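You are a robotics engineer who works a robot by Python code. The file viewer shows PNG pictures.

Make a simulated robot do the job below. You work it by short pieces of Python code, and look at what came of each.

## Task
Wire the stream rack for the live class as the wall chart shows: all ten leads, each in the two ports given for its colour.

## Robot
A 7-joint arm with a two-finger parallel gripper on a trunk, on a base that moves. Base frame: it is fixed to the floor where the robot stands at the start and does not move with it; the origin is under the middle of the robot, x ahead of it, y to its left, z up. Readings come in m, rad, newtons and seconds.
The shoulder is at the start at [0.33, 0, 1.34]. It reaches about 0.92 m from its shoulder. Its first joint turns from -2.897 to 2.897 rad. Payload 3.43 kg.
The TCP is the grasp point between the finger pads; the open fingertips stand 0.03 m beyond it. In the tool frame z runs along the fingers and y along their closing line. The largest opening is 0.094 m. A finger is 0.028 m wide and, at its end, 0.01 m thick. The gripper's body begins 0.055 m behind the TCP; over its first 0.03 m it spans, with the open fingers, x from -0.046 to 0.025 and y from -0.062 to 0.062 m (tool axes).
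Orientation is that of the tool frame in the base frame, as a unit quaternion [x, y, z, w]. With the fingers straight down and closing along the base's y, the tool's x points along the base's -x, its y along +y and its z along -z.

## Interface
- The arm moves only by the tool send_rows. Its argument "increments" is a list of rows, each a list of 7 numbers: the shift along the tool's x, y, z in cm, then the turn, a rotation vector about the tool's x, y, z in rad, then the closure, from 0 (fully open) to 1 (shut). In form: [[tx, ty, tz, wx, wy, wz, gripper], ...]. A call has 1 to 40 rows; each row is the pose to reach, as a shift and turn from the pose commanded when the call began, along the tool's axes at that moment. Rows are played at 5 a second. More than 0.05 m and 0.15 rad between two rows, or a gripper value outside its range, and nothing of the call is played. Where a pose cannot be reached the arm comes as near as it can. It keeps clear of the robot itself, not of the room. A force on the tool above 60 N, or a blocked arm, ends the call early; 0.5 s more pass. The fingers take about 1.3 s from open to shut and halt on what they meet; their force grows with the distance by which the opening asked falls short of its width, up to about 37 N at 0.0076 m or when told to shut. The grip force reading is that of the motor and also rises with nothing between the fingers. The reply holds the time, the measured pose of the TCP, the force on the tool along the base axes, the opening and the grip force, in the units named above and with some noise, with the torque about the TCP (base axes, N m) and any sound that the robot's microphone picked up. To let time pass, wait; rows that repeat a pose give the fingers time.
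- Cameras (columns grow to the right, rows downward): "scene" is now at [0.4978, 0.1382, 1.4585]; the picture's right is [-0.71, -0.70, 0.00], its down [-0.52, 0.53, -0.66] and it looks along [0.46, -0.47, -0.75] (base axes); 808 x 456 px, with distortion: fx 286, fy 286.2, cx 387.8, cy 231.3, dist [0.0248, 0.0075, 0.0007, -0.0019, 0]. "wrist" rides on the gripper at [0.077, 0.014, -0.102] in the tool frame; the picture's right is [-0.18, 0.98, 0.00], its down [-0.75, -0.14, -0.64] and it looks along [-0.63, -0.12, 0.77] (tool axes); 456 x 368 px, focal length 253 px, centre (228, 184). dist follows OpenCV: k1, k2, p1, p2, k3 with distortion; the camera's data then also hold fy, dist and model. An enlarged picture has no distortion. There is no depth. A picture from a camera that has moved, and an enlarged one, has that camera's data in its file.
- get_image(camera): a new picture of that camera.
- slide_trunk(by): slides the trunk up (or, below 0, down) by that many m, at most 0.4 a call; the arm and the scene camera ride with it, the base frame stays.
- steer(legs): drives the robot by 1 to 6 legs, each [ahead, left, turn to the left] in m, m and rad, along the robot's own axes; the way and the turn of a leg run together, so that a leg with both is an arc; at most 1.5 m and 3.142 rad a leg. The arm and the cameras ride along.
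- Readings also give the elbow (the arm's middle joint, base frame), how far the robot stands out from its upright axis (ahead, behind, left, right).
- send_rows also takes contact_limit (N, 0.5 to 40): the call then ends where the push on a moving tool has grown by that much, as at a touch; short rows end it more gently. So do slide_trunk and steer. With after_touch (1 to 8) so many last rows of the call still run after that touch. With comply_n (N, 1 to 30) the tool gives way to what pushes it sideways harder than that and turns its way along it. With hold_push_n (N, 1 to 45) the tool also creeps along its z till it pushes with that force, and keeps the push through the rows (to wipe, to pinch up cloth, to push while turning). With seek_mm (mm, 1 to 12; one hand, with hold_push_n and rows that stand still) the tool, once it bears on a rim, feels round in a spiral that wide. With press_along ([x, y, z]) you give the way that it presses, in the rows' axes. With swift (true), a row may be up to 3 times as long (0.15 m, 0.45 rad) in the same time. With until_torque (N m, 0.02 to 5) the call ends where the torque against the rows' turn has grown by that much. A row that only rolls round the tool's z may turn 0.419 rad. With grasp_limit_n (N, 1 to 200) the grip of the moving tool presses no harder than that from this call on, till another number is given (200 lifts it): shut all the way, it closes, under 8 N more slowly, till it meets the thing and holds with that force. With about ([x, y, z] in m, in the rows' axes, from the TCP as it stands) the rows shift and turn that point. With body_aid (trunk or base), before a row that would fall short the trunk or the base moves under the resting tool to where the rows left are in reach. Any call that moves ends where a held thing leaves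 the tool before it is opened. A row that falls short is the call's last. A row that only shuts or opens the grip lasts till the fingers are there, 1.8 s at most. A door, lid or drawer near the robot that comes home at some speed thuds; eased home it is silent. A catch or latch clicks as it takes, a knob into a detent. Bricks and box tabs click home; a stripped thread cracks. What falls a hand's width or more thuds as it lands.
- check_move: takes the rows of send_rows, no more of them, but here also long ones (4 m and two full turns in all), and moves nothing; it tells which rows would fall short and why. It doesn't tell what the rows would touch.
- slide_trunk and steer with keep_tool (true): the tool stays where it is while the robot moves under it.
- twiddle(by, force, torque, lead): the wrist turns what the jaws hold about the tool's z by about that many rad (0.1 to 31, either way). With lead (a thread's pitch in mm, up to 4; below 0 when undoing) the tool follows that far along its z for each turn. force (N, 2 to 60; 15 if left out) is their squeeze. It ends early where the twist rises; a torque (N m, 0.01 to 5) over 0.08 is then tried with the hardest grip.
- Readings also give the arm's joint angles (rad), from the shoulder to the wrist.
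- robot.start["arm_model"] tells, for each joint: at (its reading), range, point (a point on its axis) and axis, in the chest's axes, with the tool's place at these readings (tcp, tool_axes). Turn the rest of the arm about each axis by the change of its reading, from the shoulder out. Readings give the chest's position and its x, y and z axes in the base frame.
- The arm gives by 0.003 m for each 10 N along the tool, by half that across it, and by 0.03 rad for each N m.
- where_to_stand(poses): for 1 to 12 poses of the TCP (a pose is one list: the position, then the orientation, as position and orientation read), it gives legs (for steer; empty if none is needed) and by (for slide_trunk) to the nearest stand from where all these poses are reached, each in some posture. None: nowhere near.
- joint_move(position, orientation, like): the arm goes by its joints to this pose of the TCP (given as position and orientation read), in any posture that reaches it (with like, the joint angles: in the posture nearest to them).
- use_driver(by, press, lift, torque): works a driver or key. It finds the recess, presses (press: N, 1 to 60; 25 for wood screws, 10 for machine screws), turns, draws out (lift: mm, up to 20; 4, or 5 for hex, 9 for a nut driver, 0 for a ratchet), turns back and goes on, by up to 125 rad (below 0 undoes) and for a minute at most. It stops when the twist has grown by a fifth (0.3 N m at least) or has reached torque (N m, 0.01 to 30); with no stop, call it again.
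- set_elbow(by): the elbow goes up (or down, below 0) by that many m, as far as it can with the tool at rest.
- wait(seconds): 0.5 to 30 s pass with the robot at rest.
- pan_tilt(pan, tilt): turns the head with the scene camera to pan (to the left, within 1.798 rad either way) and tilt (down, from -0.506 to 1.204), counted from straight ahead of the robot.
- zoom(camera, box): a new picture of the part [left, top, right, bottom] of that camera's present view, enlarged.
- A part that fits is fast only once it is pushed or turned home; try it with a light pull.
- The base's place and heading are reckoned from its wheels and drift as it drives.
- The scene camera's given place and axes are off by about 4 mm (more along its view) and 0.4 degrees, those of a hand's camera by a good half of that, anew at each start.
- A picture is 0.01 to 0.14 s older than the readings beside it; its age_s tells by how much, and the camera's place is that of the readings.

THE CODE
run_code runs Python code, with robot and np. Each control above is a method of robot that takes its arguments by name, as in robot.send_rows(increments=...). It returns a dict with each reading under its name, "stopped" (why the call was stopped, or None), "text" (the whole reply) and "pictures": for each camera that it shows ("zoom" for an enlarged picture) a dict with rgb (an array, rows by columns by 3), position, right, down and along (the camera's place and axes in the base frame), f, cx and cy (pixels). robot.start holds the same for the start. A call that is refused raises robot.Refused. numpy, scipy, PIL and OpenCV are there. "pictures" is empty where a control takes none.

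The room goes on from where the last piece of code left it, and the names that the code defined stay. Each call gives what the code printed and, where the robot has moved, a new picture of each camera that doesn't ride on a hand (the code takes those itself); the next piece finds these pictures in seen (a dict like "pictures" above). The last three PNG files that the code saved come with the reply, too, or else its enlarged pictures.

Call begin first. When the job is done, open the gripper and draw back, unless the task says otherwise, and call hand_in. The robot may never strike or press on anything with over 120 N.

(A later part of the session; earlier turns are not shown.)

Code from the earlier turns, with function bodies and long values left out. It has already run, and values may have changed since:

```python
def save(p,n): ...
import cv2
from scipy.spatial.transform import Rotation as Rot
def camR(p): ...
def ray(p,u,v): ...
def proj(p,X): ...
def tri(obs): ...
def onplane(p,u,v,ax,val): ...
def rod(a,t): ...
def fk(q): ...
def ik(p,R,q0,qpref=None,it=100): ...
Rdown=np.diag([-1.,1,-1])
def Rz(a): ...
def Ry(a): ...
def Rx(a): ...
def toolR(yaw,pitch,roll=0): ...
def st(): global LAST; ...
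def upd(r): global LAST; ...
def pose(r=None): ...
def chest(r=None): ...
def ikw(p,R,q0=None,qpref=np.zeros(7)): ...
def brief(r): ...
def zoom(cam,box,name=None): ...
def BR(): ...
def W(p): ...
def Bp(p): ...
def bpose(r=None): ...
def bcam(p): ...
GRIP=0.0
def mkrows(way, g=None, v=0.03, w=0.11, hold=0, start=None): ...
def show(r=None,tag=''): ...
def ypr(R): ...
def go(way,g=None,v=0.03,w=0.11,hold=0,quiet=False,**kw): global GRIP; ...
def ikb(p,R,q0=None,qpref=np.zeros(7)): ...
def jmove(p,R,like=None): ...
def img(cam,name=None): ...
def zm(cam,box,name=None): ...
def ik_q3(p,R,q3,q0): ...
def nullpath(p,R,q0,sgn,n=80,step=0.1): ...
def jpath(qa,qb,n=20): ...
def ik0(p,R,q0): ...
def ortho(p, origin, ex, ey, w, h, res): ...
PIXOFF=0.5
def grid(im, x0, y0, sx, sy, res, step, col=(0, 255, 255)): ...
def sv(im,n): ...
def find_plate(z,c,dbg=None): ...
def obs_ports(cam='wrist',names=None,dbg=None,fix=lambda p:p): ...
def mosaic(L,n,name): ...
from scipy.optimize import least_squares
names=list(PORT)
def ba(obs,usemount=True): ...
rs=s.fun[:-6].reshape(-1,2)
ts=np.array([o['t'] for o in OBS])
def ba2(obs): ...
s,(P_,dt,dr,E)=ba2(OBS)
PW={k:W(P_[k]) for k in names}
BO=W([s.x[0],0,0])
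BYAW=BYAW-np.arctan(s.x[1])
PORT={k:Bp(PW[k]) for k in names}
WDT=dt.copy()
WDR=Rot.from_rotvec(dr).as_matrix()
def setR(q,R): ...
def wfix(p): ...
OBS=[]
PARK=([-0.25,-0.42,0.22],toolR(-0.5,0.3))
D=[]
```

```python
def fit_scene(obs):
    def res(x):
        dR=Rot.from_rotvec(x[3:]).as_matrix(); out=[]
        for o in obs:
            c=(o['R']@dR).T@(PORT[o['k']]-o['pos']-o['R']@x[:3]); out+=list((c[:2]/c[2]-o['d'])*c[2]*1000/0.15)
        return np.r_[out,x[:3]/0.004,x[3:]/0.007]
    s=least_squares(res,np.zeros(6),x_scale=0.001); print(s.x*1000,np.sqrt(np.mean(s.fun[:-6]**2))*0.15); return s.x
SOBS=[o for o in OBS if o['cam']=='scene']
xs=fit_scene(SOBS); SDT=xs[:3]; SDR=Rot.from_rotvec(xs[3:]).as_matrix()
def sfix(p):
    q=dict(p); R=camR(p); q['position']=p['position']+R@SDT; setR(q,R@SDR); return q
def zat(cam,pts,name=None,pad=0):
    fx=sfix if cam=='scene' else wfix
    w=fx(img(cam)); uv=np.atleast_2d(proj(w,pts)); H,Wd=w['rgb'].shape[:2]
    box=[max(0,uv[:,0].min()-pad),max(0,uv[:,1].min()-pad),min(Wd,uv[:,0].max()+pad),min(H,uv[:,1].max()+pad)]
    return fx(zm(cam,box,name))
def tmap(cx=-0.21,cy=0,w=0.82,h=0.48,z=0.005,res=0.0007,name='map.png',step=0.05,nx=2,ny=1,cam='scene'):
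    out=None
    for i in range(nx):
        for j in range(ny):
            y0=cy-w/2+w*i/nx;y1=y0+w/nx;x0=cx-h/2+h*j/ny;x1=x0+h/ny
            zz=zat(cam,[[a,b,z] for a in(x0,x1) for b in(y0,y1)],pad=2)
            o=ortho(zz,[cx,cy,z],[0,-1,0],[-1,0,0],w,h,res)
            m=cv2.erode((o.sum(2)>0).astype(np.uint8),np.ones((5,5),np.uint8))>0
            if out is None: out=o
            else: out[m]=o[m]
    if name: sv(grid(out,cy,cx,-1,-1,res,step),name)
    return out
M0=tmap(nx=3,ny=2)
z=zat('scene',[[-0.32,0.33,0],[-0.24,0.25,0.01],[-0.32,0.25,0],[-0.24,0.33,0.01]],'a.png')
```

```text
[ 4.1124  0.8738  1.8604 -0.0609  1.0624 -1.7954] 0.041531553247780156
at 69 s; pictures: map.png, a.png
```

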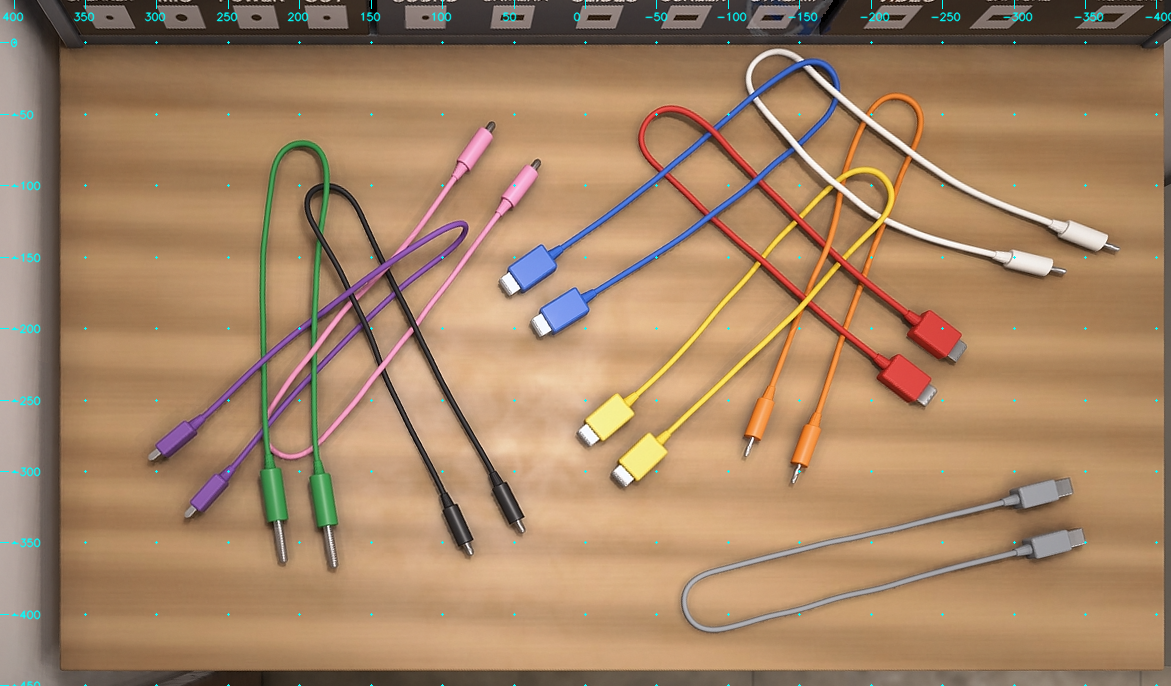

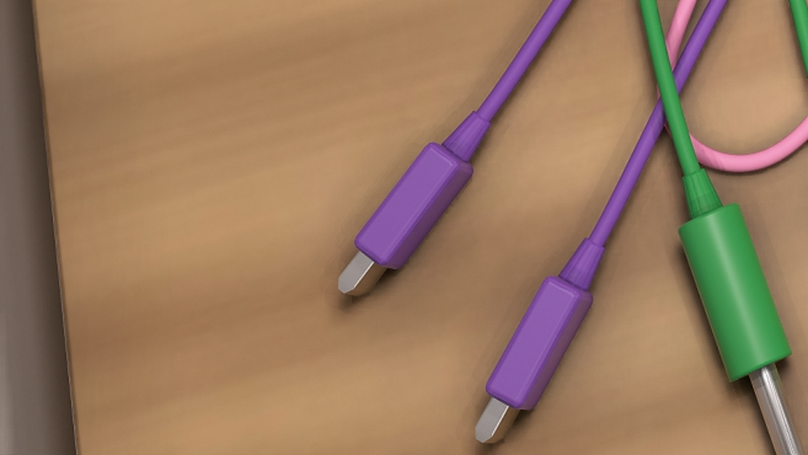

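```python
TH=np.radians(28)
def chk(way):
    if isinstance(way,tuple): way=[way]
    t=robot.check_move(increments=mkrows(way,v=0.05,w=0.15))['text']; return t
def grip(g,n=1,**kw):
    global GRIP
    r=upd(robot.send_rows(increments=[[0,0,0,0,0,0,float(g)]]*n,**kw)); GRIP=g; show(r); return r
R=toolR(np.radians(-78),TH)
print(chk(([-0.285,-0.25,0.05],R)))
go([([-0.285,-0.25,0.12],R),([-0.285,-0.25,0.05],R)],g=1.0,hold=2)
w=img('wrist','a.png')
r=go(([-0.285,-0.25,0.02],R),v=0.001,contact_limit=3)
```

```text
every row is in reach
 t 72.5 p [-285.8 -248.4   53. ] ypr [-77.9  28.   -0.1] F [ 0.4  0.2 -0.3] w 0.0 gf 28.6 elb [-0.55 -0.36  0.36] q [ 1.57  1.07 -2.51  2.13  0.24 -1.57  2.4 ] 
   >> joints allow a turn about the tool's z of: [1.396, -5.585]
 t 77.4 p [-283.1 -249.7   33. ] ypr [-77.9  28.   -0.1] F [-0.5 -0.2  1.4] w 0.0 gf 28.8 elb [-0.54 -0.36  0.35] q [ 1.57  1.04 -2.52  2.06  0.22 -1.53  2.39] STOP:stopped in row 22: the force on the tool changed by as much as was asked; the commanded pose now lies on the row's line, as far along as the tool got
   >> joints allow a turn about the tool's z of: [1.396, -5.411] | stopped in row 22: the force on the tool changed by as much as was asked; the commanded pose now lies on the row's line, as far along as the tool got
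at 77 s; pictures: scene, a.png
```

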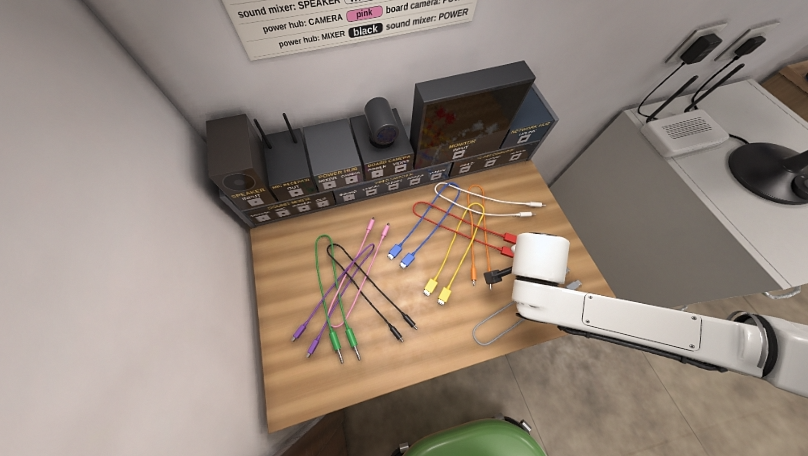

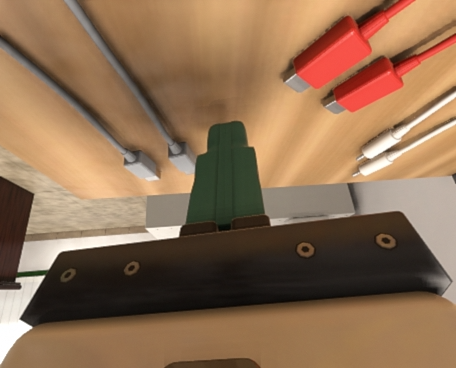

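```python
ZT0=zm('wrist',[185,105,270,175]); PT0=bpose(); sv(ZT0['rgb'],'a.png')
tp=np.array([-0.285,-0.25,0.05])
for i in range(5):
    go((tp,R),hold=2)
r=upd(robot.wait(seconds=1));show()
```

```text
t 78.1 p [-287.5 -250.3   49.5] ypr [-78.2  27.9   0.1] F [0.  0.2 0.4] w 0.0 gf 29.4 elb [-0.55 -0.36  0.35] q [ 1.59  1.06 -2.51  2.12  0.23 -1.57  2.39] 
   >> joints allow a turn about the tool's z of: [1.396, -5.411]
 t 78.7 p [-283.3 -249.6   49.7] ypr [-78.4  27.9  -0.1] F [-0.1  0.  -0. ] w 0.0 gf 29.2 elb [-0.55 -0.35  0.35] q [ 1.58  1.06 -2.5   2.11  0.24 -1.57  2.38] 
   >> joints allow a turn about the tool's z of: [1.396, -5.585]
 t 79.5 p [-284.9 -249.6   51.1] ypr [-77.8  28.    0. ] F [ 0.2 -0.4  0. ] w 0.0 gf 29.0 elb [-0.55 -0.36  0.36] q [ 1.59  1.06 -2.51  2.12  0.23 -1.56  2.38] 
   >> joints allow a turn about the tool's z of: [1.396, -5.411]
 t 80.2 p [-285.9 -252.    50. ] ypr [-77.8  28.    0. ] F [-0.3 -0.2 -0.1] w 0.0 gf 29.0 elb [-0.55 -0.36  0.36] q [ 1.59  1.06 -2.51  2.12  0.23 -1.56  2.38] 
   >> joints allow a turn about the tool's z of: [1.396, -5.411]
 t 80.9 p [-284.6 -248.4   49.6] ypr [-77.8  28.    0. ] F [-0.2  0.2  0.4] w 0.0 gf 29.3 elb [-0.55 -0.36  0.35] q [ 1.58  1.06 -2.5   2.12  0.23 -1.57  2.38] 
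   >> joints allow a turn about the tool's z of: [1.396, -5.585]
 t 81.9 p [-284.6 -248.5   49.5] ypr [-77.8  28.    0. ] F [-0.3  0.1 -0. ] w 0.0 gf 28.9 elb [-0.55 -0.36  0.35] q [ 1.58  1.06 -2.5   2.12  0.23 -1.57  2.38]
at 82 s; pictures: scene, a.png
```

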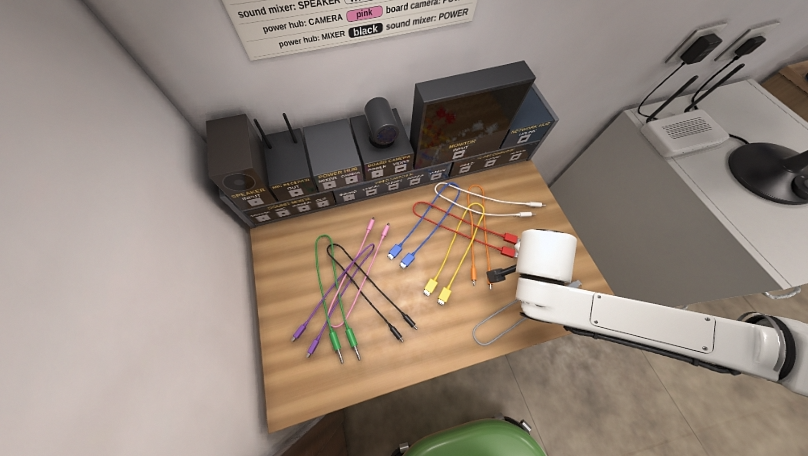

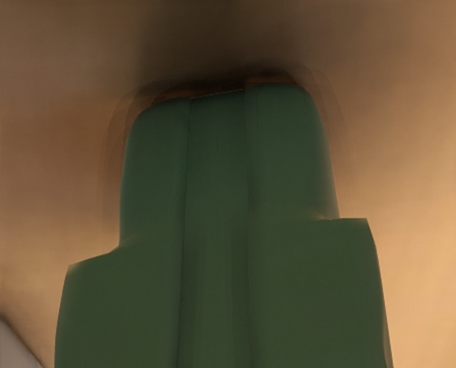

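```python
def gray(p): return cv2.cvtColor(p['rgb'],cv2.COLOR_RGB2GRAY).astype(np.float32)
box=[275,15,375,95]
ref=zm('wrist',box); p_ref,R_ref=bpose()
D_=0.125
def shift(a,b):
    Wm=np.eye(2,3,dtype=np.float32)
    (sx,sy),_=cv2.phaseCorrelate(gray(a),gray(b)); Wm[0,2]=sx;Wm[1,2]=sy
    cc,Wm=cv2.findTransformECC(gray(a),gray(b),Wm,cv2.MOTION_TRANSLATION,(3,50,1e-5),None,5)
    return Wm[:,2]
cum=np.zeros(3)
for d in [(0,0,0),(0,0,0),(0,0,0),(0,.05,0),(0,.05,0),(0,.05,0),(0,.05,0),(0,-.05,0),(0,-.05,0),(0,-.05,0),(0,-.05,0),(0,0,0)]:
    r=upd(robot.send_rows(increments=[[*d,0,0,0,1]]*3)); cum+=np.array(d)*10
    z=zm('wrist',box); p_,R_=bpose()
    X=ray(ref,228,184); X=X[0]+X[1]*D_
    pred=proj(z,X)-proj(ref,X)
    print(cum,'read',np.round(R_ref.T@(p_-p_ref)*1000,2),np.round(Rot.from_matrix(R_ref.T@R_).as_rotvec()*1000,1),'img',np.round(shift(ref,z)/z['f']*D_*1000,2),'pred',np.round(pred/z['f']*D_*1000,2))
sv(ref['rgb'],'a.png')
```

```text
[0. 0. 0.] read [0. 0. 0.] [0. 0. 0.] img [-0.    0.02] pred [0.01 0.01]
[0. 0. 0.] read [0. 0. 0.] [0. 0. 0.] img [-0.01  0.02] pred [0.   0.01]
[0. 0. 0.] read [0. 0. 0.] [0. 0. 0.] img [-0.01  0.03] pred [0.01 0.01]
[0.  0.5 0. ] read [-1.73  0.09 -0.89] [0. 0. 0.] img [-1.11 -0.73] pred [-0.32 -1.11]
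[0. 1. 0.] read [-1.69  0.18 -0.57] [0. 0. 0.] img [-1.11 -0.54] pred [-0.34 -0.93]
[0.  1.5 0. ] read [-1.31  1.68  0.24] [0. 0. 0.] img [-2.04 -0.49] pred [-0.33 -0.62]
[0. 2. 0.] read [-1.11  2.66 -0.88] [0. 0. 0.] img [-2.97 -0.21] pred [-2.5  -1.47]
[0.  1.5 0. ] read [-1.02  2.76 -0.7 ] [0. 0. 0.] img [-2.93  0.02] pred [-2.46 -1.27]
[0. 1. 0.] read [-0.2   1.61 -0.46] [0. 0. 0.] img [-1.38 -0.37] pred [-0.89 -0.54]
[0.  0.5 0. ] read [-0.33  1.6  -0.5 ] [0. 0. 0.] img [-1.38 -0.47] pred [-0.86 -0.57]
[0. 0. 0.] read [-0.33  1.6  -0.5 ] [0. 0. 0.] img [-1.38 -0.42] pred [-0.86 -0.56]
[0. 0. 0.] read [-0.33  1.6  -0.5 ] [0. 0. 0.] img [-1.39 -0.46] pred [-0.86 -0.56]
at 90 s; pictures: scene, a.png
```

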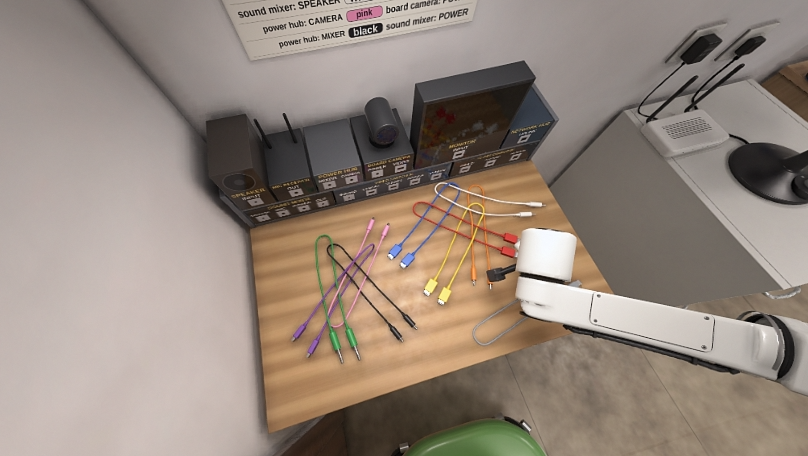

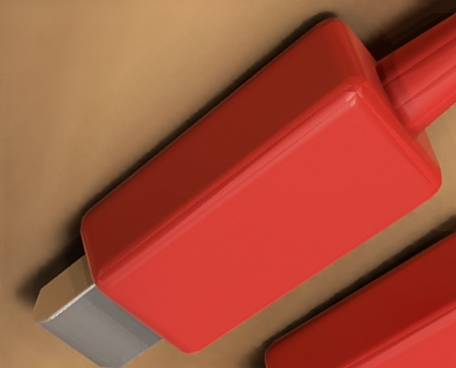

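```python
CMD=list(bpose())
def go(way,g=None,v=0.03,w=0.11,hold=0,quiet=False,free=True,**kw):
    global GRIP,CMD
    if isinstance(way,tuple): way=[way]
    rows=mkrows(way,g,v,w,hold,start=CMD)
    assert len(rows)<=40,len(rows)
    r=upd(robot.send_rows(increments=rows,**kw))
    if g is not None: GRIP=g
    p,R=bpose(); tp,tR=np.array(way[-1][0],float),way[-1][1]
    if r['stopped'] or np.linalg.norm(p-tp)>0.008 or any(k in kw for k in('hold_push_n','comply_n')): CMD=[p,R]
    elif free: CMD=[tp+0.15*(p-tp),tR@Rot.from_rotvec(0.15*Rot.from_matrix(tR.T@R).as_rotvec()).as_matrix()]
    else: CMD=[tp,tR]
    if not quiet or r['stopped']: show(r)
    return r
def rel(d,**kw): return go((CMD[0]+np.array(d),CMD[1]),**kw)
_jm=jmove
def jmove(p,R,like=None):
    global CMD
    r=_jm(p,R,like); CMD=[np.array(p,float),R] if not r['stopped'] else list(bpose()); return r
def show(r=None,tag=''):
    r=r or LAST; p,R=bpose(r)
    y,p_,ro=ypr(R)
    print(tag,'t',r['clock'],'p',np.round(p*1000,1),'ypr',np.round(np.degrees([y,p_,ro]),1),'F',np.round(BR().T@np.array(r.get('mean force',r['contact_force'])),1),'w',r['gripper_width'],'gf',r['grasp_force'],'elb',np.round(Bp(r['elbow']),2),'q',np.round(r['joint angles'],2),'STOP' if r['stopped'] else '')
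    ex=[l for l in r['text'].split('\n') if not any(l.startswith(k) for k in ['clock','position','orientation','contact_force','moment','gripper_width','grasp_force','joint angles','elbow','trunk travel','robot x','stands out','chest','head pan','mean force','joints allow'])]
    if ex: print('   >>',' | '.join(ex))
def around(x,y,r=0.035,z=0.005): return [[x+a,y+b,z] for a in(-r,r) for b in(-r,r)]
VW={k:[] for k in ['grey','red','white']}
go(([-0.27,-0.29,0.06],R),g=0,hold=5)
VW['grey'].append(zat('wrist',around(-0.317,-0.315,0.025))); VW['red'].append(zat('wrist',around(-0.237,-0.222,0.025)));VW['white'].append(zat('wrist',around(-0.157,-0.315,0.03)))
go([([-0.27,-0.29,0.09],R),([-0.235,-0.29,0.07],toolR(0,0.1))],hold=3)
VW['grey'].append(zat('wrist',around(-0.317,-0.315,0.025))); VW['red'].append(zat('wrist',around(-0.237,-0.222,0.025)));VW['white'].append(zat('wrist',around(-0.157,-0.315,0.03)))
go(PARK)
VW['grey'].append(zat('scene',around(-0.317,-0.315,0.03))); VW['red'].append(zat('scene',around(-0.237,-0.222,0.03)));VW['white'].append(zat('scene',around(-0.157,-0.315,0.03)))
mosaic([cv2.resize(p['rgb'],None,fx=300/p['rgb'].shape[0],fy=300/p['rgb'].shape[0]) for k in VW for p in VW[k]],3,'a.png')
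```

```text
t 92.4 p [-271.4 -290.7   58.8] ypr [-78.4  27.9  -0.2] F [0.2 0.1 0. ] w 0.0937 gf 0.1 elb [-0.55 -0.37  0.37] q [ 1.6   1.12 -2.44  2.08  0.3  -1.49  2.31] 
 t 96.2 p [-236.3 -289.5   69.1] ypr [-0.2  6.   0. ] F [-0.2  0.   0.1] w 0.0937 gf 0.2 elb [-0.53 -0.4   0.45] q [ 1.54  1.33 -2.32  2.03  0.87 -0.98  0.77] 
 t 98.1 p [-251.9 -422.2  217.7] ypr [-28.7  17.2  -0.2] F [-0.4 -0.  -0.5] w 0.0937 gf 0.0 elb [-0.63 -0.41  0.52] q [ 1.83  1.52 -2.05  2.16  0.98 -1.03  0.99]
at 98 s; pictures: scene, a.png
```

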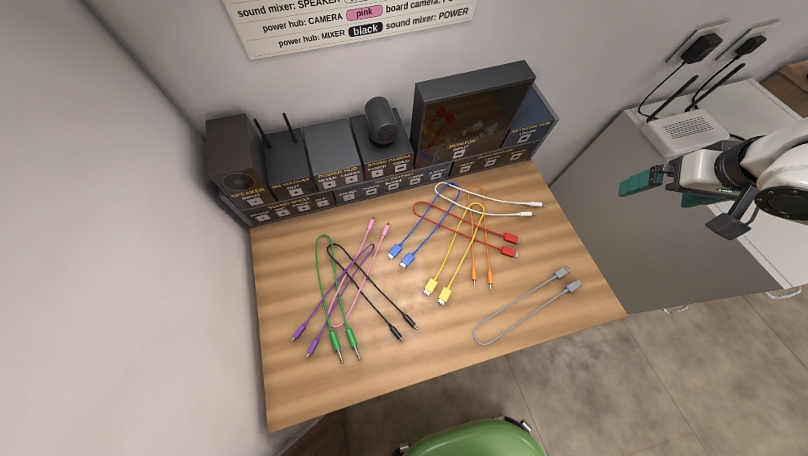

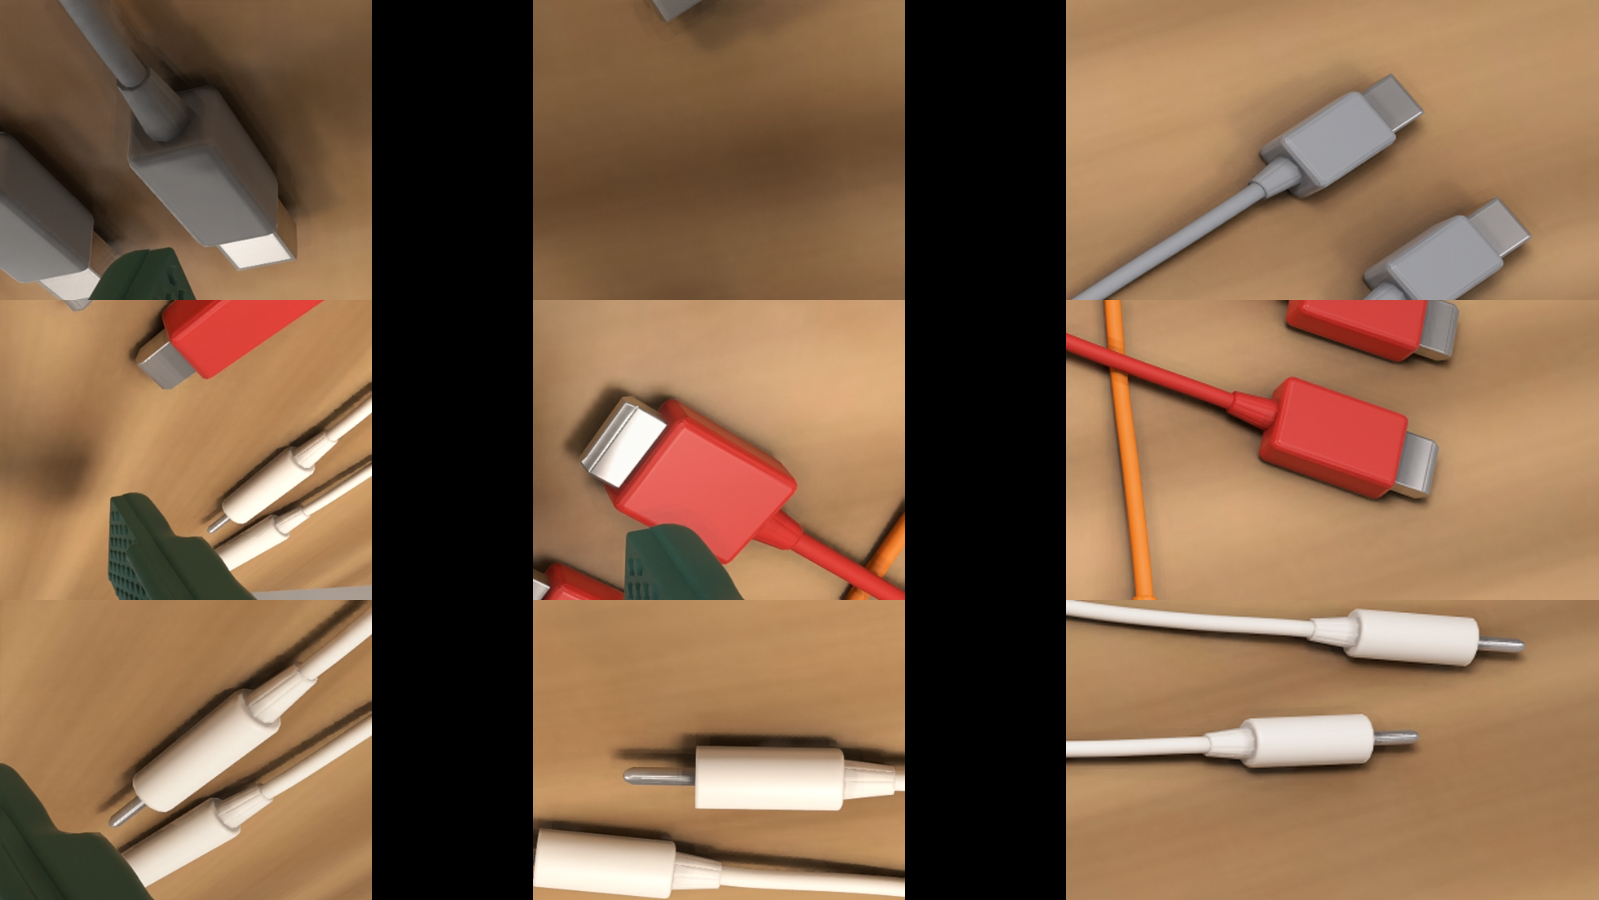

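```python
from scipy import ndimage as ndi
from scipy.spatial import ConvexHull
DIM={'grey':dict(kind='box',L=.026,W=.016,H=.013,Lt=.011,tw=.0117,th=.008),
 'hdmi':dict(kind='box',L=.030,W=.021,H=.011,Lt=.010,tw=.014,th=.0045),
 'usb':dict(kind='box',L=.028,W=.016,H=.009,Lt=.011,tw=.012,th=.0045),
 'jack':dict(kind='cyl',L=.028,W=.012,H=.012,Lt=.0135,tw=.0035,th=.0035),
 'big':dict(kind='cyl',L=.036,W=.015,H=.015,Lt=.030,tw=.0063,th=.0063),
 'dc':dict(kind='cyl',L=.028,W=.012,H=.012,Lt=.0095,tw=.0055,th=.0055)}
TYPE=dict(grey='grey',red='hdmi',blue='hdmi',yellow='hdmi',purple='usb',white='jack',orange='jack',green='big',pink='dc',black='dc')
_a=np.linspace(0,2*np.pi,32,endpoint=False)
def ring(x,r): return np.c_[np.full(32,x),r*np.cos(_a),r*np.sin(_a)]
_s=np.array([[a,b,c] for a in(0,.6,1) for b in(0,.6,1) for c in(0,.6,1) if a+b+c>0],float); _s/=np.linalg.norm(_s,axis=1)[:,None]
def rbox(x0,x1,w,h,r):
    return np.vstack([np.array([x1-r if a>0 else x0+r,b*(w/2-r),c*(h/2-r)])+r*_s*[a,b,c] for a in(-1,1) for b in(-1,1) for c in(-1,1)])
def parts(d):
    if d['kind']=='box':
        body=rbox(-d['L'],0,d['W'],d['H'],0.0012); tg=rbox(0,d['Lt'],d['tw'],d['th'],0.0003)
    else:
        body=np.vstack([ring(0,d['W']/2),ring(-d['L'],d['W']/2)]); tg=np.vstack([ring(0,d['tw']/2),ring(d['Lt']-d['tw']/2,d['tw']/2),ring(d['Lt'],d['tw']/6)])
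    rl=np.vstack([ring(-d['L'],0.0038),ring(-d['L']-0.011,0.0027)])
    return body,tg,rl
def hull2(p,X):
    uv=proj(p,X)-PIXOFF; return uv[ConvexHull(uv).vertices]
def chroma(im):
    g=cv2.GaussianBlur(im.astype(np.float32),(0,0),0.8)+3; return g/g.sum(2,keepdims=True)
def notwood(p,color):
    ch=chroma(p['rgb']); wood=np.array([0.45,0.335,0.215])
    flat=ch.reshape(-1,3); near=np.linalg.norm(flat-wood,axis=1)<0.06
    if near.sum()>500: wood=np.median(flat[near],0)
    tgt=np.array(dict(grey=(.335,.325,.34),white=(.355,.33,.315),black=(.35,.33,.32),red=(.63,.19,.18),blue=(.17,.29,.54),yellow=(.47,.42,.11),purple=(.35,.2,.45),orange=(.6,.29,.11),green=(.2,.52,.28),pink=(.42,.27,.31))[color])
    v=tgt-wood; t=(ch-wood)@v/(v@v)
    d1=np.linalg.norm(ch-tgt,axis=2)
    m=(t>0.5)&(d1<1.1*np.linalg.norm(v))
    if color=='black': m=(m&(p['rgb'].max(2)<125))|(p['rgb'].max(2)<30)
    return m
def sdf(m):
    m=m.astype(np.uint8); return ndi.distance_transform_edt(1-m)-ndi.distance_transform_edt(m)+np.where(m,0.5,-0.5)
def samp_hull(h,n=120):
    hh=np.vstack([h,h[:1]]); s=np.r_[0,np.cumsum(np.linalg.norm(np.diff(hh,axis=0),axis=1))]
    c=h.mean(0); ang=np.linspace(0,2*np.pi,n,endpoint=False)
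    eq=ConvexHull(h).equations; dirs=np.c_[np.cos(ang),np.sin(ang)]
    den=dirs@eq[:,:2].T; num=-(eq[:,:2]@c+eq[:,2]); t=np.where(den>1e-9,num/np.maximum(den,1e-9),1e9).min(1)
    return c+dirs*t[:,None]
def inside(h,pts,mar):
    eq=ConvexHull(h).equations; return (pts@eq[:,:2].T+eq[:,2]).max(1)<mar
def PR(yaw,pitch=0,roll=0): return Rz(yaw)@Ry(-pitch)@Rx(roll)
def sil_res(p,S,F,Rp,d,wts=None):
    body,tg,rl=[x@Rp.T+F for x in parts(d)]
    pts=samp_hull(hull2(p,body)); sc=np.linalg.norm(F-p['position'])/p['f']*1000
    if wts is None:
        H,Wd=S.shape
        return ~(inside(hull2(p,tg),pts,0.8/sc)|inside(hull2(p,rl),pts,0.8/sc)|(pts[:,0]<2)|(pts[:,1]<2)|(pts[:,0]>Wd-3)|(pts[:,1]>H-3))
    return ndi.map_coordinates(S,[pts[:,1],pts[:,0]],order=1,mode='nearest')*sc*wts
def overlay(p,F,Rp,d,col=(0,255,255)):
    im=p['rgb'].copy()
    for x in parts(d): cv2.polylines(im,[np.round(hull2(p,x@Rp.T+F)*16).astype(np.int32)],True,col,1,cv2.LINE_AA,4)
    return im
def fit_plug(views,color,x,y,yaw,dims=False,roll=0,d=None,zfree=False):
    d=dict(d or DIM[TYPE[color]]); Ss=[sdf(notwood(p,color)) for p in views]
    def un(v):
        dd=dict(d)
        if dims:
            dd['L']+=v[3]/1000;dd['W']+=v[4]/1000;dd['H']=dd['H']+v[5]/1000 if d['kind']=='box' else dd['W']
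        z=(dd['W'] if roll else dd['H'])/2+(v[6]/1000 if zfree else 0)
        return np.array([x+v[0]/1000,y+v[1]/1000,z]),PR(yaw+v[2]/30,0,roll),dd
    v=np.zeros(7+3*len(views))
    for fs in (3,1,0.3,0.2):
        ws=[sil_res(p,S,un(v)[0]+(v[7+3*i:10+3*i]/1000),*un(v)[1:]) for i,(p,S) in enumerate(zip(views,Ss))]
        def res(v):
            F,Rp,dd=un(v)
            return np.r_[np.concatenate([sil_res(p,S,F+v[7+3*i:10+3*i]/1000,Rp,dd,w) for i,(p,S,w) in enumerate(zip(views,Ss,ws))]),v[3:7]*0.05,v[7:]*(0.3 if len(views)>1 else 30)]
        s=least_squares(res,v,loss='cauchy',f_scale=fs,diff_step=None,jac='2-point' ,x_scale=1.0,max_nfev=25,method='trf') if False else least_squares(res,v,jac=lambda v:np.stack([(res(v+0.05*e)-res(v-0.05*e))/0.1 for e in np.eye(len(v))],1),loss='cauchy',f_scale=fs,max_nfev=12)
        v=s.x
    F,Rp,dd=un(v)
    ims=[overlay(p,F+v[7+3*i:10+3*i]/1000,Rp,dd) for i,p in enumerate(views)]
    return F,yaw+v[2]/30,dd,ims,np.median(np.abs(s.fun[s.fun!=0])),v[7:].reshape(-1,3)
IM=[]
for col,vs,g in [('grey',[0,2],(-0.3125,-0.328,-77)),('red',[1,2],(-0.243,-0.234,-128)),('white',[0,1,2],(-0.158,-0.324,-100))]:
    F,yaw,dd,ims,e,off=fit_plug([VW[col][i] for i in vs],col,g[0],g[1],np.radians(g[2]),dims=True); IM+=ims
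    print(col,F*1000,np.degrees(yaw),{k:round(v*1000,2) for k,v in dd.items() if k!='kind'},e,np.round(off,1).tolist())
mosaic([cv2.resize(a,None,fx=300/a.shape[0],fy=300/a.shape[0],interpolation=cv2.INTER_AREA)[:,:450] for a in IM],3,'a.png')
```

```text
grey [-313.4483 -324.9587    6.6343] -75.64354846839382 {'L': np.float64(24.59), 'W': np.float64(14.6), 'H': np.float64(13.27), 'Lt': 11.0, 'tw': 11.7, 'th': 8.0} 0.06334957849963811 [[-3.2, -6.5, -4.1], [0.1, 0.1, -0.1]]
red [-243.3998 -234.0651    5.3931] -127.25130949556926 {'L': np.float64(29.45), 'W': np.float64(19.49), 'H': np.float64(10.79), 'Lt': 10.0, 'tw': 14.0, 'th': 4.5} 0.04137579496219183 [[0.4, 0.2, 0.7], [-0.4, -0.2, -0.1]]
white [-140.4822 -330.0433    5.9099] -103.8200607360305 {'L': np.float64(29.33), 'W': np.float64(11.82), 'H': np.float64(11.82), 'Lt': 13.5, 'tw': 3.5, 'th': 3.5} 0.05846099548055953 [[0.0, -12.9, -12.5], [12.4, -0.0, -24.2], [-16.9, 7.4, -0.0]]
at 98 s; pictures: a.png
```

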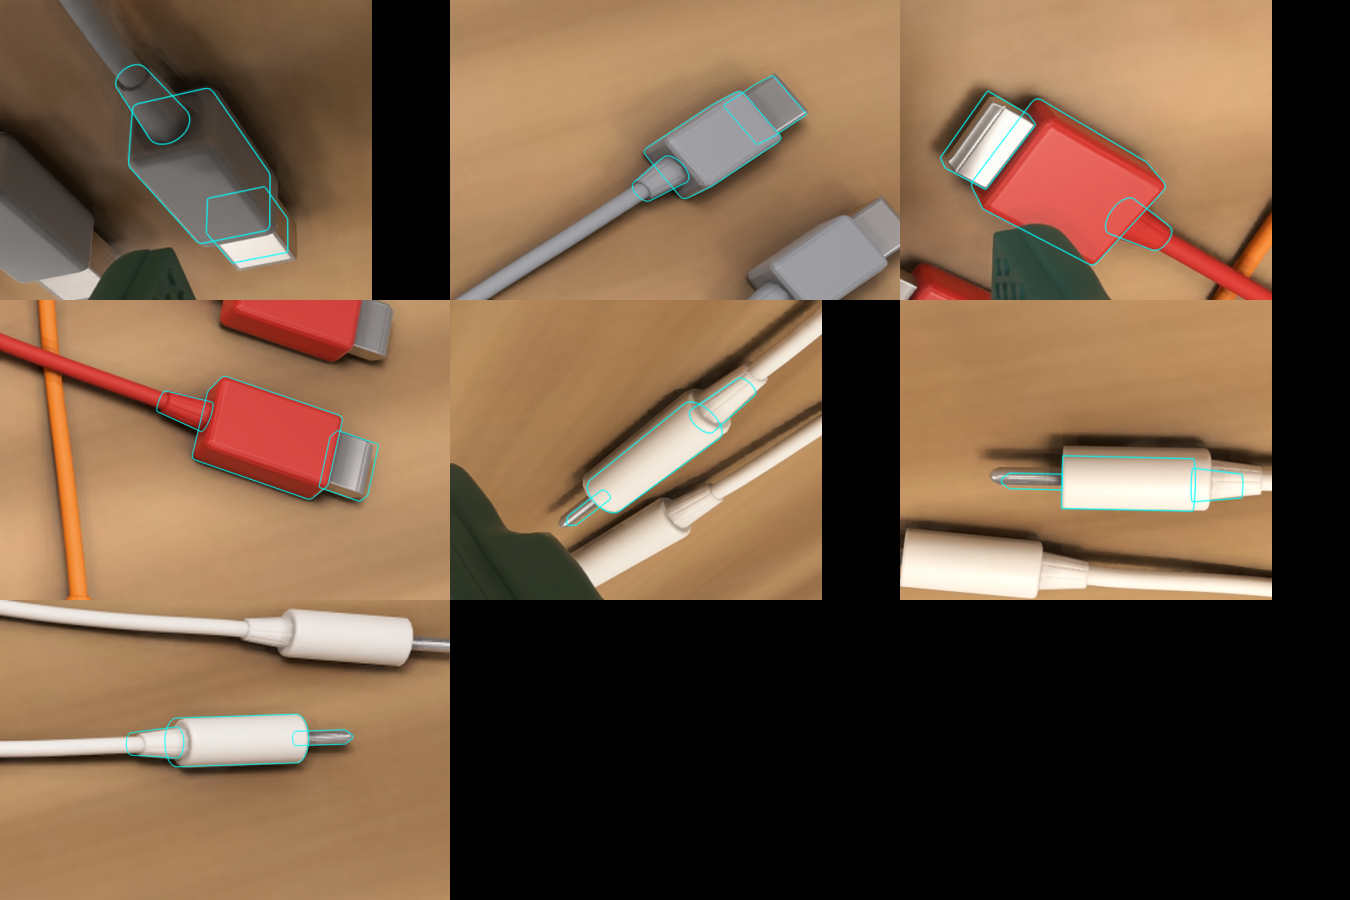

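```python
DIM['hdmi'].update(L=.030,W=.020,H=.011,Lt=.009); DIM['grey'].update(L=.025,W=.015,H=.0135)
def fit1(p,color,x,y,yaw,dims=False,roll=0,z=None):
    d=dict(DIM[TYPE[color]]); S=sdf(notwood(p,color))
    def un(v):
        dd=dict(d)
        if dims:
            dd['L']+=v[3]/1000;dd['W']+=v[4]/1000;dd['H']=dd['H']+v[5]/1000 if d['kind']=='box' else dd['W']
        zz=(dd['W'] if roll else dd['H'])/2 if z is None else z
        return np.array([x+v[0]/1000,y+v[1]/1000,zz]),PR(yaw+v[2]/30,0,roll),dd
    v=np.zeros(6 if dims else 3)
    for fs in (3,1,0.3,0.2):
        w=sil_res(p,S,*un(v))
        def res(v): return np.r_[sil_res(p,S,*un(v),w),v[3:]*0.05]
        s=least_squares(res,v,jac=lambda v:np.stack([(res(v+0.05*e)-res(v-0.05*e))/0.1 for e in np.eye(len(v))],1),loss='cauchy',f_scale=fs,max_nfev=12); v=s.x
    F,Rp,dd=un(v)
    im=overlay(p,F,Rp,dd); c=proj(p,F-Rp[:,0]*0.012); r_=0.036*p['f']/np.linalg.norm(F-p['position'])
    Mx=np.array([[1,0,-(c[0]-r_)],[0,1,-(c[1]-r_)]])*(120/r_)
    im=cv2.warpAffine(cv2.GaussianBlur(im,(0,0),0.6),Mx,(240,240))
    return F,yaw+v[2]/30,dd,im,np.percentile(np.abs(s.fun[s.fun!=0]),75)
def meas(color,x,y,yawdeg,dims=False,roll=0,z=None):
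    yaw=np.radians(yawdeg); x/=1000;y/=1000
    p=zat('scene',around(x-0.012*np.cos(yaw),y-0.012*np.sin(yaw),0.033))
    F,yaw,dd,im,e=fit1(p,color,x,y,yaw,dims,roll,z)
    print(color,np.round(F*1000,1),round(np.degrees(yaw),1),'err',round(e,2),{k:round(float(dd[k])*1000,1) for k in 'LWH'} if dims else '')
    return F,yaw,im
G0={'grey':[(-313,-328,-76),(-347,-337,-76)],'red':[(-243,-234,-127),(-212,-255,-127)],'blue':[(-165,47,128),(-194,25,126)],'yellow':[(-270,-7,135),(-298,-32,135)],'purple':[(-284,295,128),(-325,272,138)],'white':[(-158,-325,-100),(-140,-362,-108)],'orange':[(-275,-118,162),(-296,-150,162)],'green':[(-334,216,-176),(-338,180,-176)],'pink':[(-63,70,-32),(-89,39,-33)],'black':[(-350,86,-158),(-334,50,-155)]}
PL={};IM=[]
for c,gs in G0.items():
    for i,g in enumerate(gs):
        F,yaw,im=meas(c,*g,dims=True,roll=np.pi/2 if c=='purple' else 0); PL[c,i]=(F,yaw); IM.append(im)
mosaic(IM,5,'a.png')
```

```text
grey [-313.4 -324.9    6.6] -75.6 err 0.1 {'L': 24.6, 'W': 14.7, 'H': 13.2}
grey [-348.2 -333.5    6.9] -75.7 err 0.09 {'L': 24.4, 'W': 14.7, 'H': 13.8}
red [-243.9 -234.1    5.3] -127.4 err 0.07 {'L': 29.4, 'W': 19.6, 'H': 10.7}
red [-213.2 -255.6    5. ] -127.2 err 0.08 {'L': 29.4, 'W': 20.1, 'H': 9.9}
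blue [-166.1   49.3    5. ] 124.9 err 0.07 {'L': 29.0, 'W': 19.4, 'H': 10.0}
blue [-194.1   26.7    3.1] 121.8 err 0.06 {'L': 29.1, 'W': 19.6, 'H': 6.3}
yellow [-271.    -5.     6.3] 130.3 err 0.07 {'L': 28.1, 'W': 18.4, 'H': 12.6}
yellow [-300.   -28.9    6. ] 133.3 err 0.07 {'L': 28.8, 'W': 19.8, 'H': 12.1}
purple [-286.4  295.9    8.2] 129.9 err 0.06 {'L': 27.2, 'W': 16.5, 'H': 9.2}
purple [-325.4  271.2    9.7] 138.2 err 0.06 {'L': 27.0, 'W': 19.3, 'H': 8.5}
white [-157.3 -322.5    5.9] -103.6 err 0.08 {'L': 27.4, 'W': 11.9, 'H': 11.9}
white [-140.1 -360.4    5.9] -111.2 err 0.06 {'L': 27.7, 'W': 11.8, 'H': 11.8}
orange [-276.6 -116.4    5.9] 159.2 err 0.07 {'L': 27.3, 'W': 11.8, 'H': 11.8}
orange [-295.4 -149.     5.9] 160.1 err 0.07 {'L': 27.4, 'W': 11.8, 'H': 11.8}
green [-334.1  215.     7.2] -171.7 err 0.05 {'L': 35.3, 'W': 14.3, 'H': 14.3}
green [-337.7  180.2    7.1] -170.9 err 0.06 {'L': 35.3, 'W': 14.3, 'H': 14.3}
pink [-63.8  69.7   6. ] -35.3 err 0.04 {'L': 27.2, 'W': 12.0, 'H': 12.0}
pink [-90.  38.   6.] -37.3 err 0.05 {'L': 27.1, 'W': 12.1, 'H': 12.1}
black [-349.6   83.5    4.9] -155.6 err 0.08 {'L': 27.0, 'W': 9.7, 'H': 9.7}
black [-334.6   48.5    5.7] -153.2 err 0.15 {'L': 26.8, 'W': 11.3, 'H': 11.3}
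at 98 s; pictures: a.png
```

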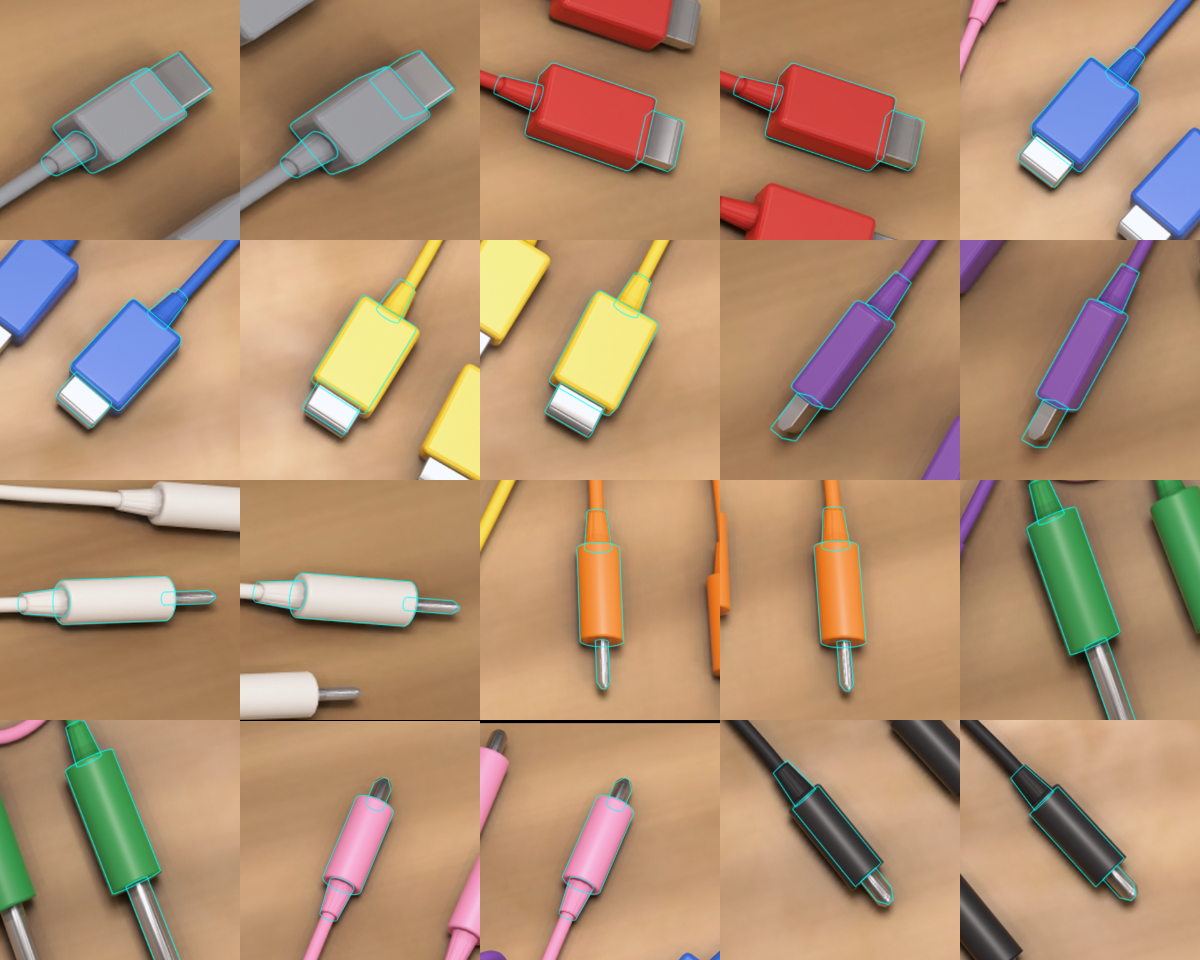

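```python
DIM['grey'].update(L=.025,W=.015,H=.014)
def gw(wd): return float(np.clip(1-wd/0.0937,0,1))
def grasp_pose(F,yaw,th=TH,m=0.002,c=0.001):
    x=-m-(0.03*np.sin(th)+0.014*np.cos(th)); z=c+0.03*np.cos(th)+0.014*np.sin(th)
    return np.array([F[0]+x*np.cos(yaw),F[1]+x*np.sin(yaw),z]),toolR(yaw,th)
F,yaw=PL['grey',0]
gp,gR=grasp_pose(F,yaw)
way=[(gp+[0,0,0.08],gR),(gp+[0,0,0.025],gR)]
print(chk(way)); go(way,g=gw(0.027),hold=3)
w=wfix(img('wrist')); z=zat('wrist',[F+PR(yaw)@[a,b,c] for a in(-0.04,0.015) for b in(-0.025,0.025) for c in(0,0.03)])
sv(np.hstack([w['rgb'],overlay(z,F,PR(yaw),DIM['grey'])])[::-1,::-1],'a.png')
```

```text
every row is in reach
 t 100.7 p [-321.  -297.5   58.2] ypr [-76.   28.    0.2] F [ 0.1  0.1 -0.2] w 0.0268 gf 0.1 elb [-0.65 -0.32  0.33] q [ 1.95  0.96 -2.49  2.14  0.08 -1.51  2.01]
at 101 s; pictures: scene, a.png
```

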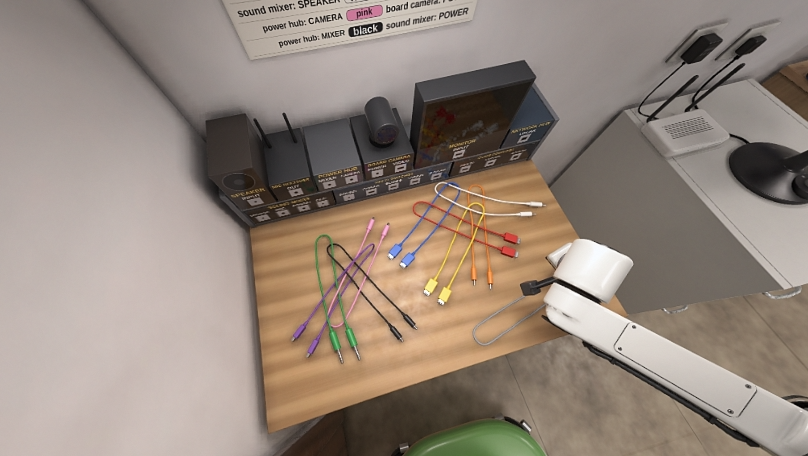

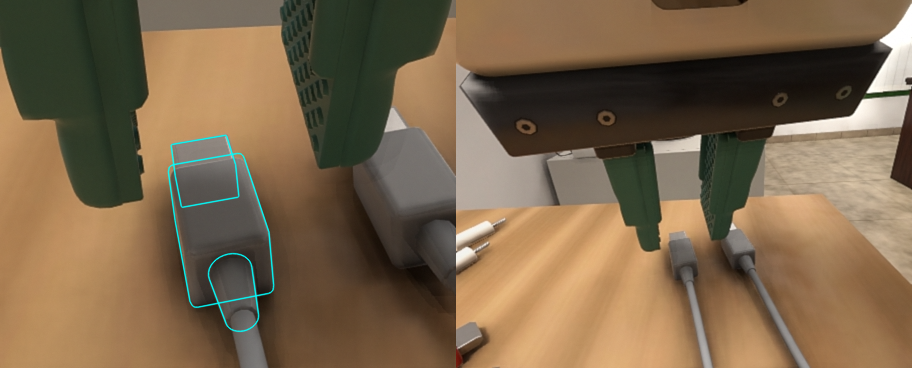

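```python
go((gp,gR),v=0.004,hold=2,contact_limit=4)
z0=zm('wrist',[175,105,285,195])
grip(1.0); PG=bpose()
z1=zm('wrist',[175,105,285,195])
rel([0,0,0.04],v=0.015,hold=2)
z2=zm('wrist',[175,105,285,195])
sv(np.hstack([z0['rgb'][::-1,::-1],z1['rgb'][::-1,::-1],z2['rgb'][::-1,::-1]]),'a.png')
```

```text
t 102.7 p [-321.4 -298.2   35. ] ypr [-76.   28.    0.2] F [-0.1 -0.  -0.1] w 0.0268 gf 0.0 elb [-0.65 -0.32  0.32] q [ 1.95  0.94 -2.52  2.07  0.06 -1.46  2.02] 
 t 103.7 p [-321.3 -298.2   34.7] ypr [-76.   28.    0.2] F [0.4 0.  0.2] w 0.0139 gf 37.0 elb [-0.65 -0.32  0.32] q [ 1.95  0.94 -2.52  2.07  0.06 -1.46  2.02] 
 t 104.8 p [-321.7 -298.3   74.2] ypr [-75.8  28.    0.2] F [-0.   0.  -0.2] w 0.0139 gf 37.0 elb [-0.65 -0.32  0.33] q [ 1.95  0.98 -2.48  2.18  0.1  -1.54  2.  ]
at 105 s; pictures: scene, a.png
```

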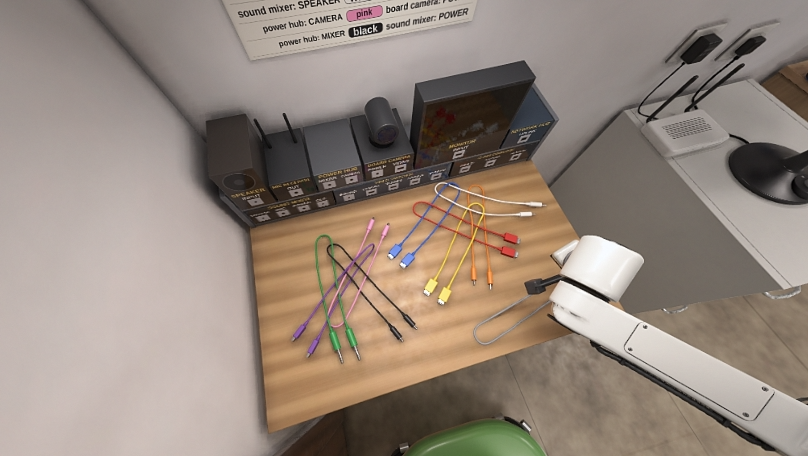

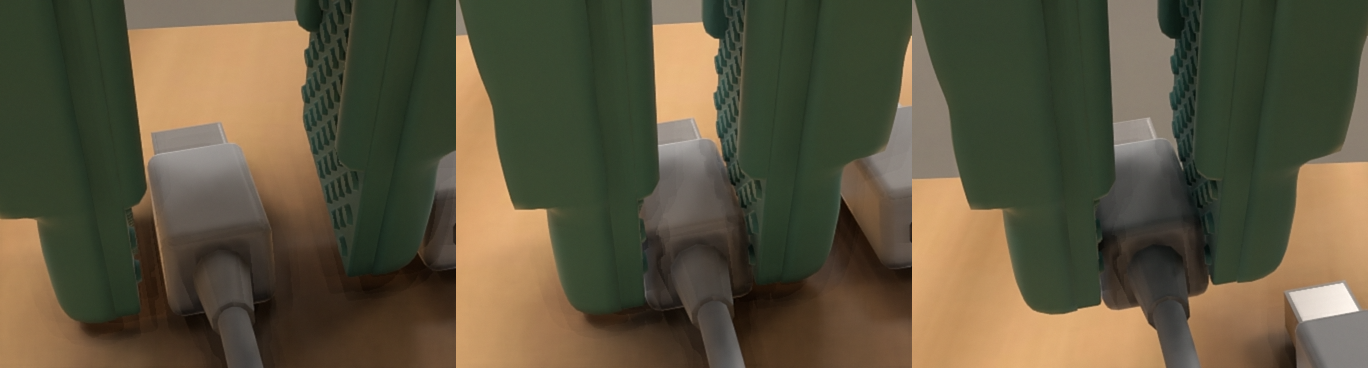

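```python
def tool_cam(z):
    # camera in tool frame (fixed mount)
    q=dict(z); q['position']=CT_P.copy(); setR(q,CT_R); return q
w=wfix(img('wrist')); p_,R_=bpose()
print(R_.T@(w['position']-p_),R_.T@camR(w))
L1=[];L2=[]
# mount from the start (exact tool orientation there)
w0=np.array([[0.1856,0.9826,0.0017],[0.7539,-0.1435,0.641],[0.6302,-0.1177,-0.7674]]).T
print(Rdown.T@w0, Rdown.T@(np.array([0.4605,-0.3396,1.0964])-np.array([0.5367,-0.354,0.9929])))
CT_P=R_.T@(w['position']-p_); CT_R=Rot.from_matrix(R_.T@camR(w)).as_matrix()
def nominal_hold(color,th=TH,m=0.002,c=0.001):
    d=DIM[TYPE[color]]; gp,gR=grasp_pose([0,0,0],0,th,m,c)
    return gR.T@(np.array([0,0,d['H']/2])-gp),gR.T
HF,HR=nominal_hold('grey')
zt=tool_cam(zm('wrist',[195,140,265,196]))
def wire(p,F,Rp,d,col=(0,255,255),up=2):
    im=cv2.resize(p['rgb'],None,fx=up,fy=up,interpolation=cv2.INTER_CUBIC)
    def pl(X,closed=True,col=col): cv2.polylines(im,[np.round((proj(p,np.array(X)@Rp.T+F)*up-0.5)*16).astype(np.int32)],closed,col,1,cv2.LINE_AA,4)
    if d['kind']=='box':
        for x,w_,h_ in [(0,d['W'],d['H']),(-d['L'],d['W'],d['H']),(d['Lt'],d['tw'],d['th'])]:
            pl([[x,-w_/2,-h_/2],[x,-w_/2,h_/2],[x,w_/2,h_/2],[x,w_/2,-h_/2]],col=col if x<=0 else (255,255,0))
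    else:
        pl(ring(0,d['W']/2)); pl(ring(-d['L'],d['W']/2)); pl(ring(d['Lt']-d['tw']/2,d['tw']/2),col=(255,255,0)); pl([[d['Lt']-0.001,0,0],[d['Lt'],0,0]],False,(255,0,0))
    pl(ring(-d['L']-0.011,0.0027))
    return im
zt2=tool_cam(z2)
sv(np.hstack([wire(zt,HF,HR,DIM['grey'])[::-1,::-1],wire(zt2,HF,HR,DIM['grey'])[::-1,::-1]]),'a.png')
```

```text
[ 0.0765  0.0121 -0.1003] [[-0.185  -0.7539 -0.6304]
 [ 0.9828 -0.1419 -0.1186]
 [-0.0001 -0.6415  0.7672]]
[[-0.1856 -0.7539 -0.6302]
 [ 0.9826 -0.1435 -0.1177]
 [-0.0017 -0.641   0.7674]] [ 0.0762  0.0144 -0.1035]
at 105 s; pictures: a.png
```

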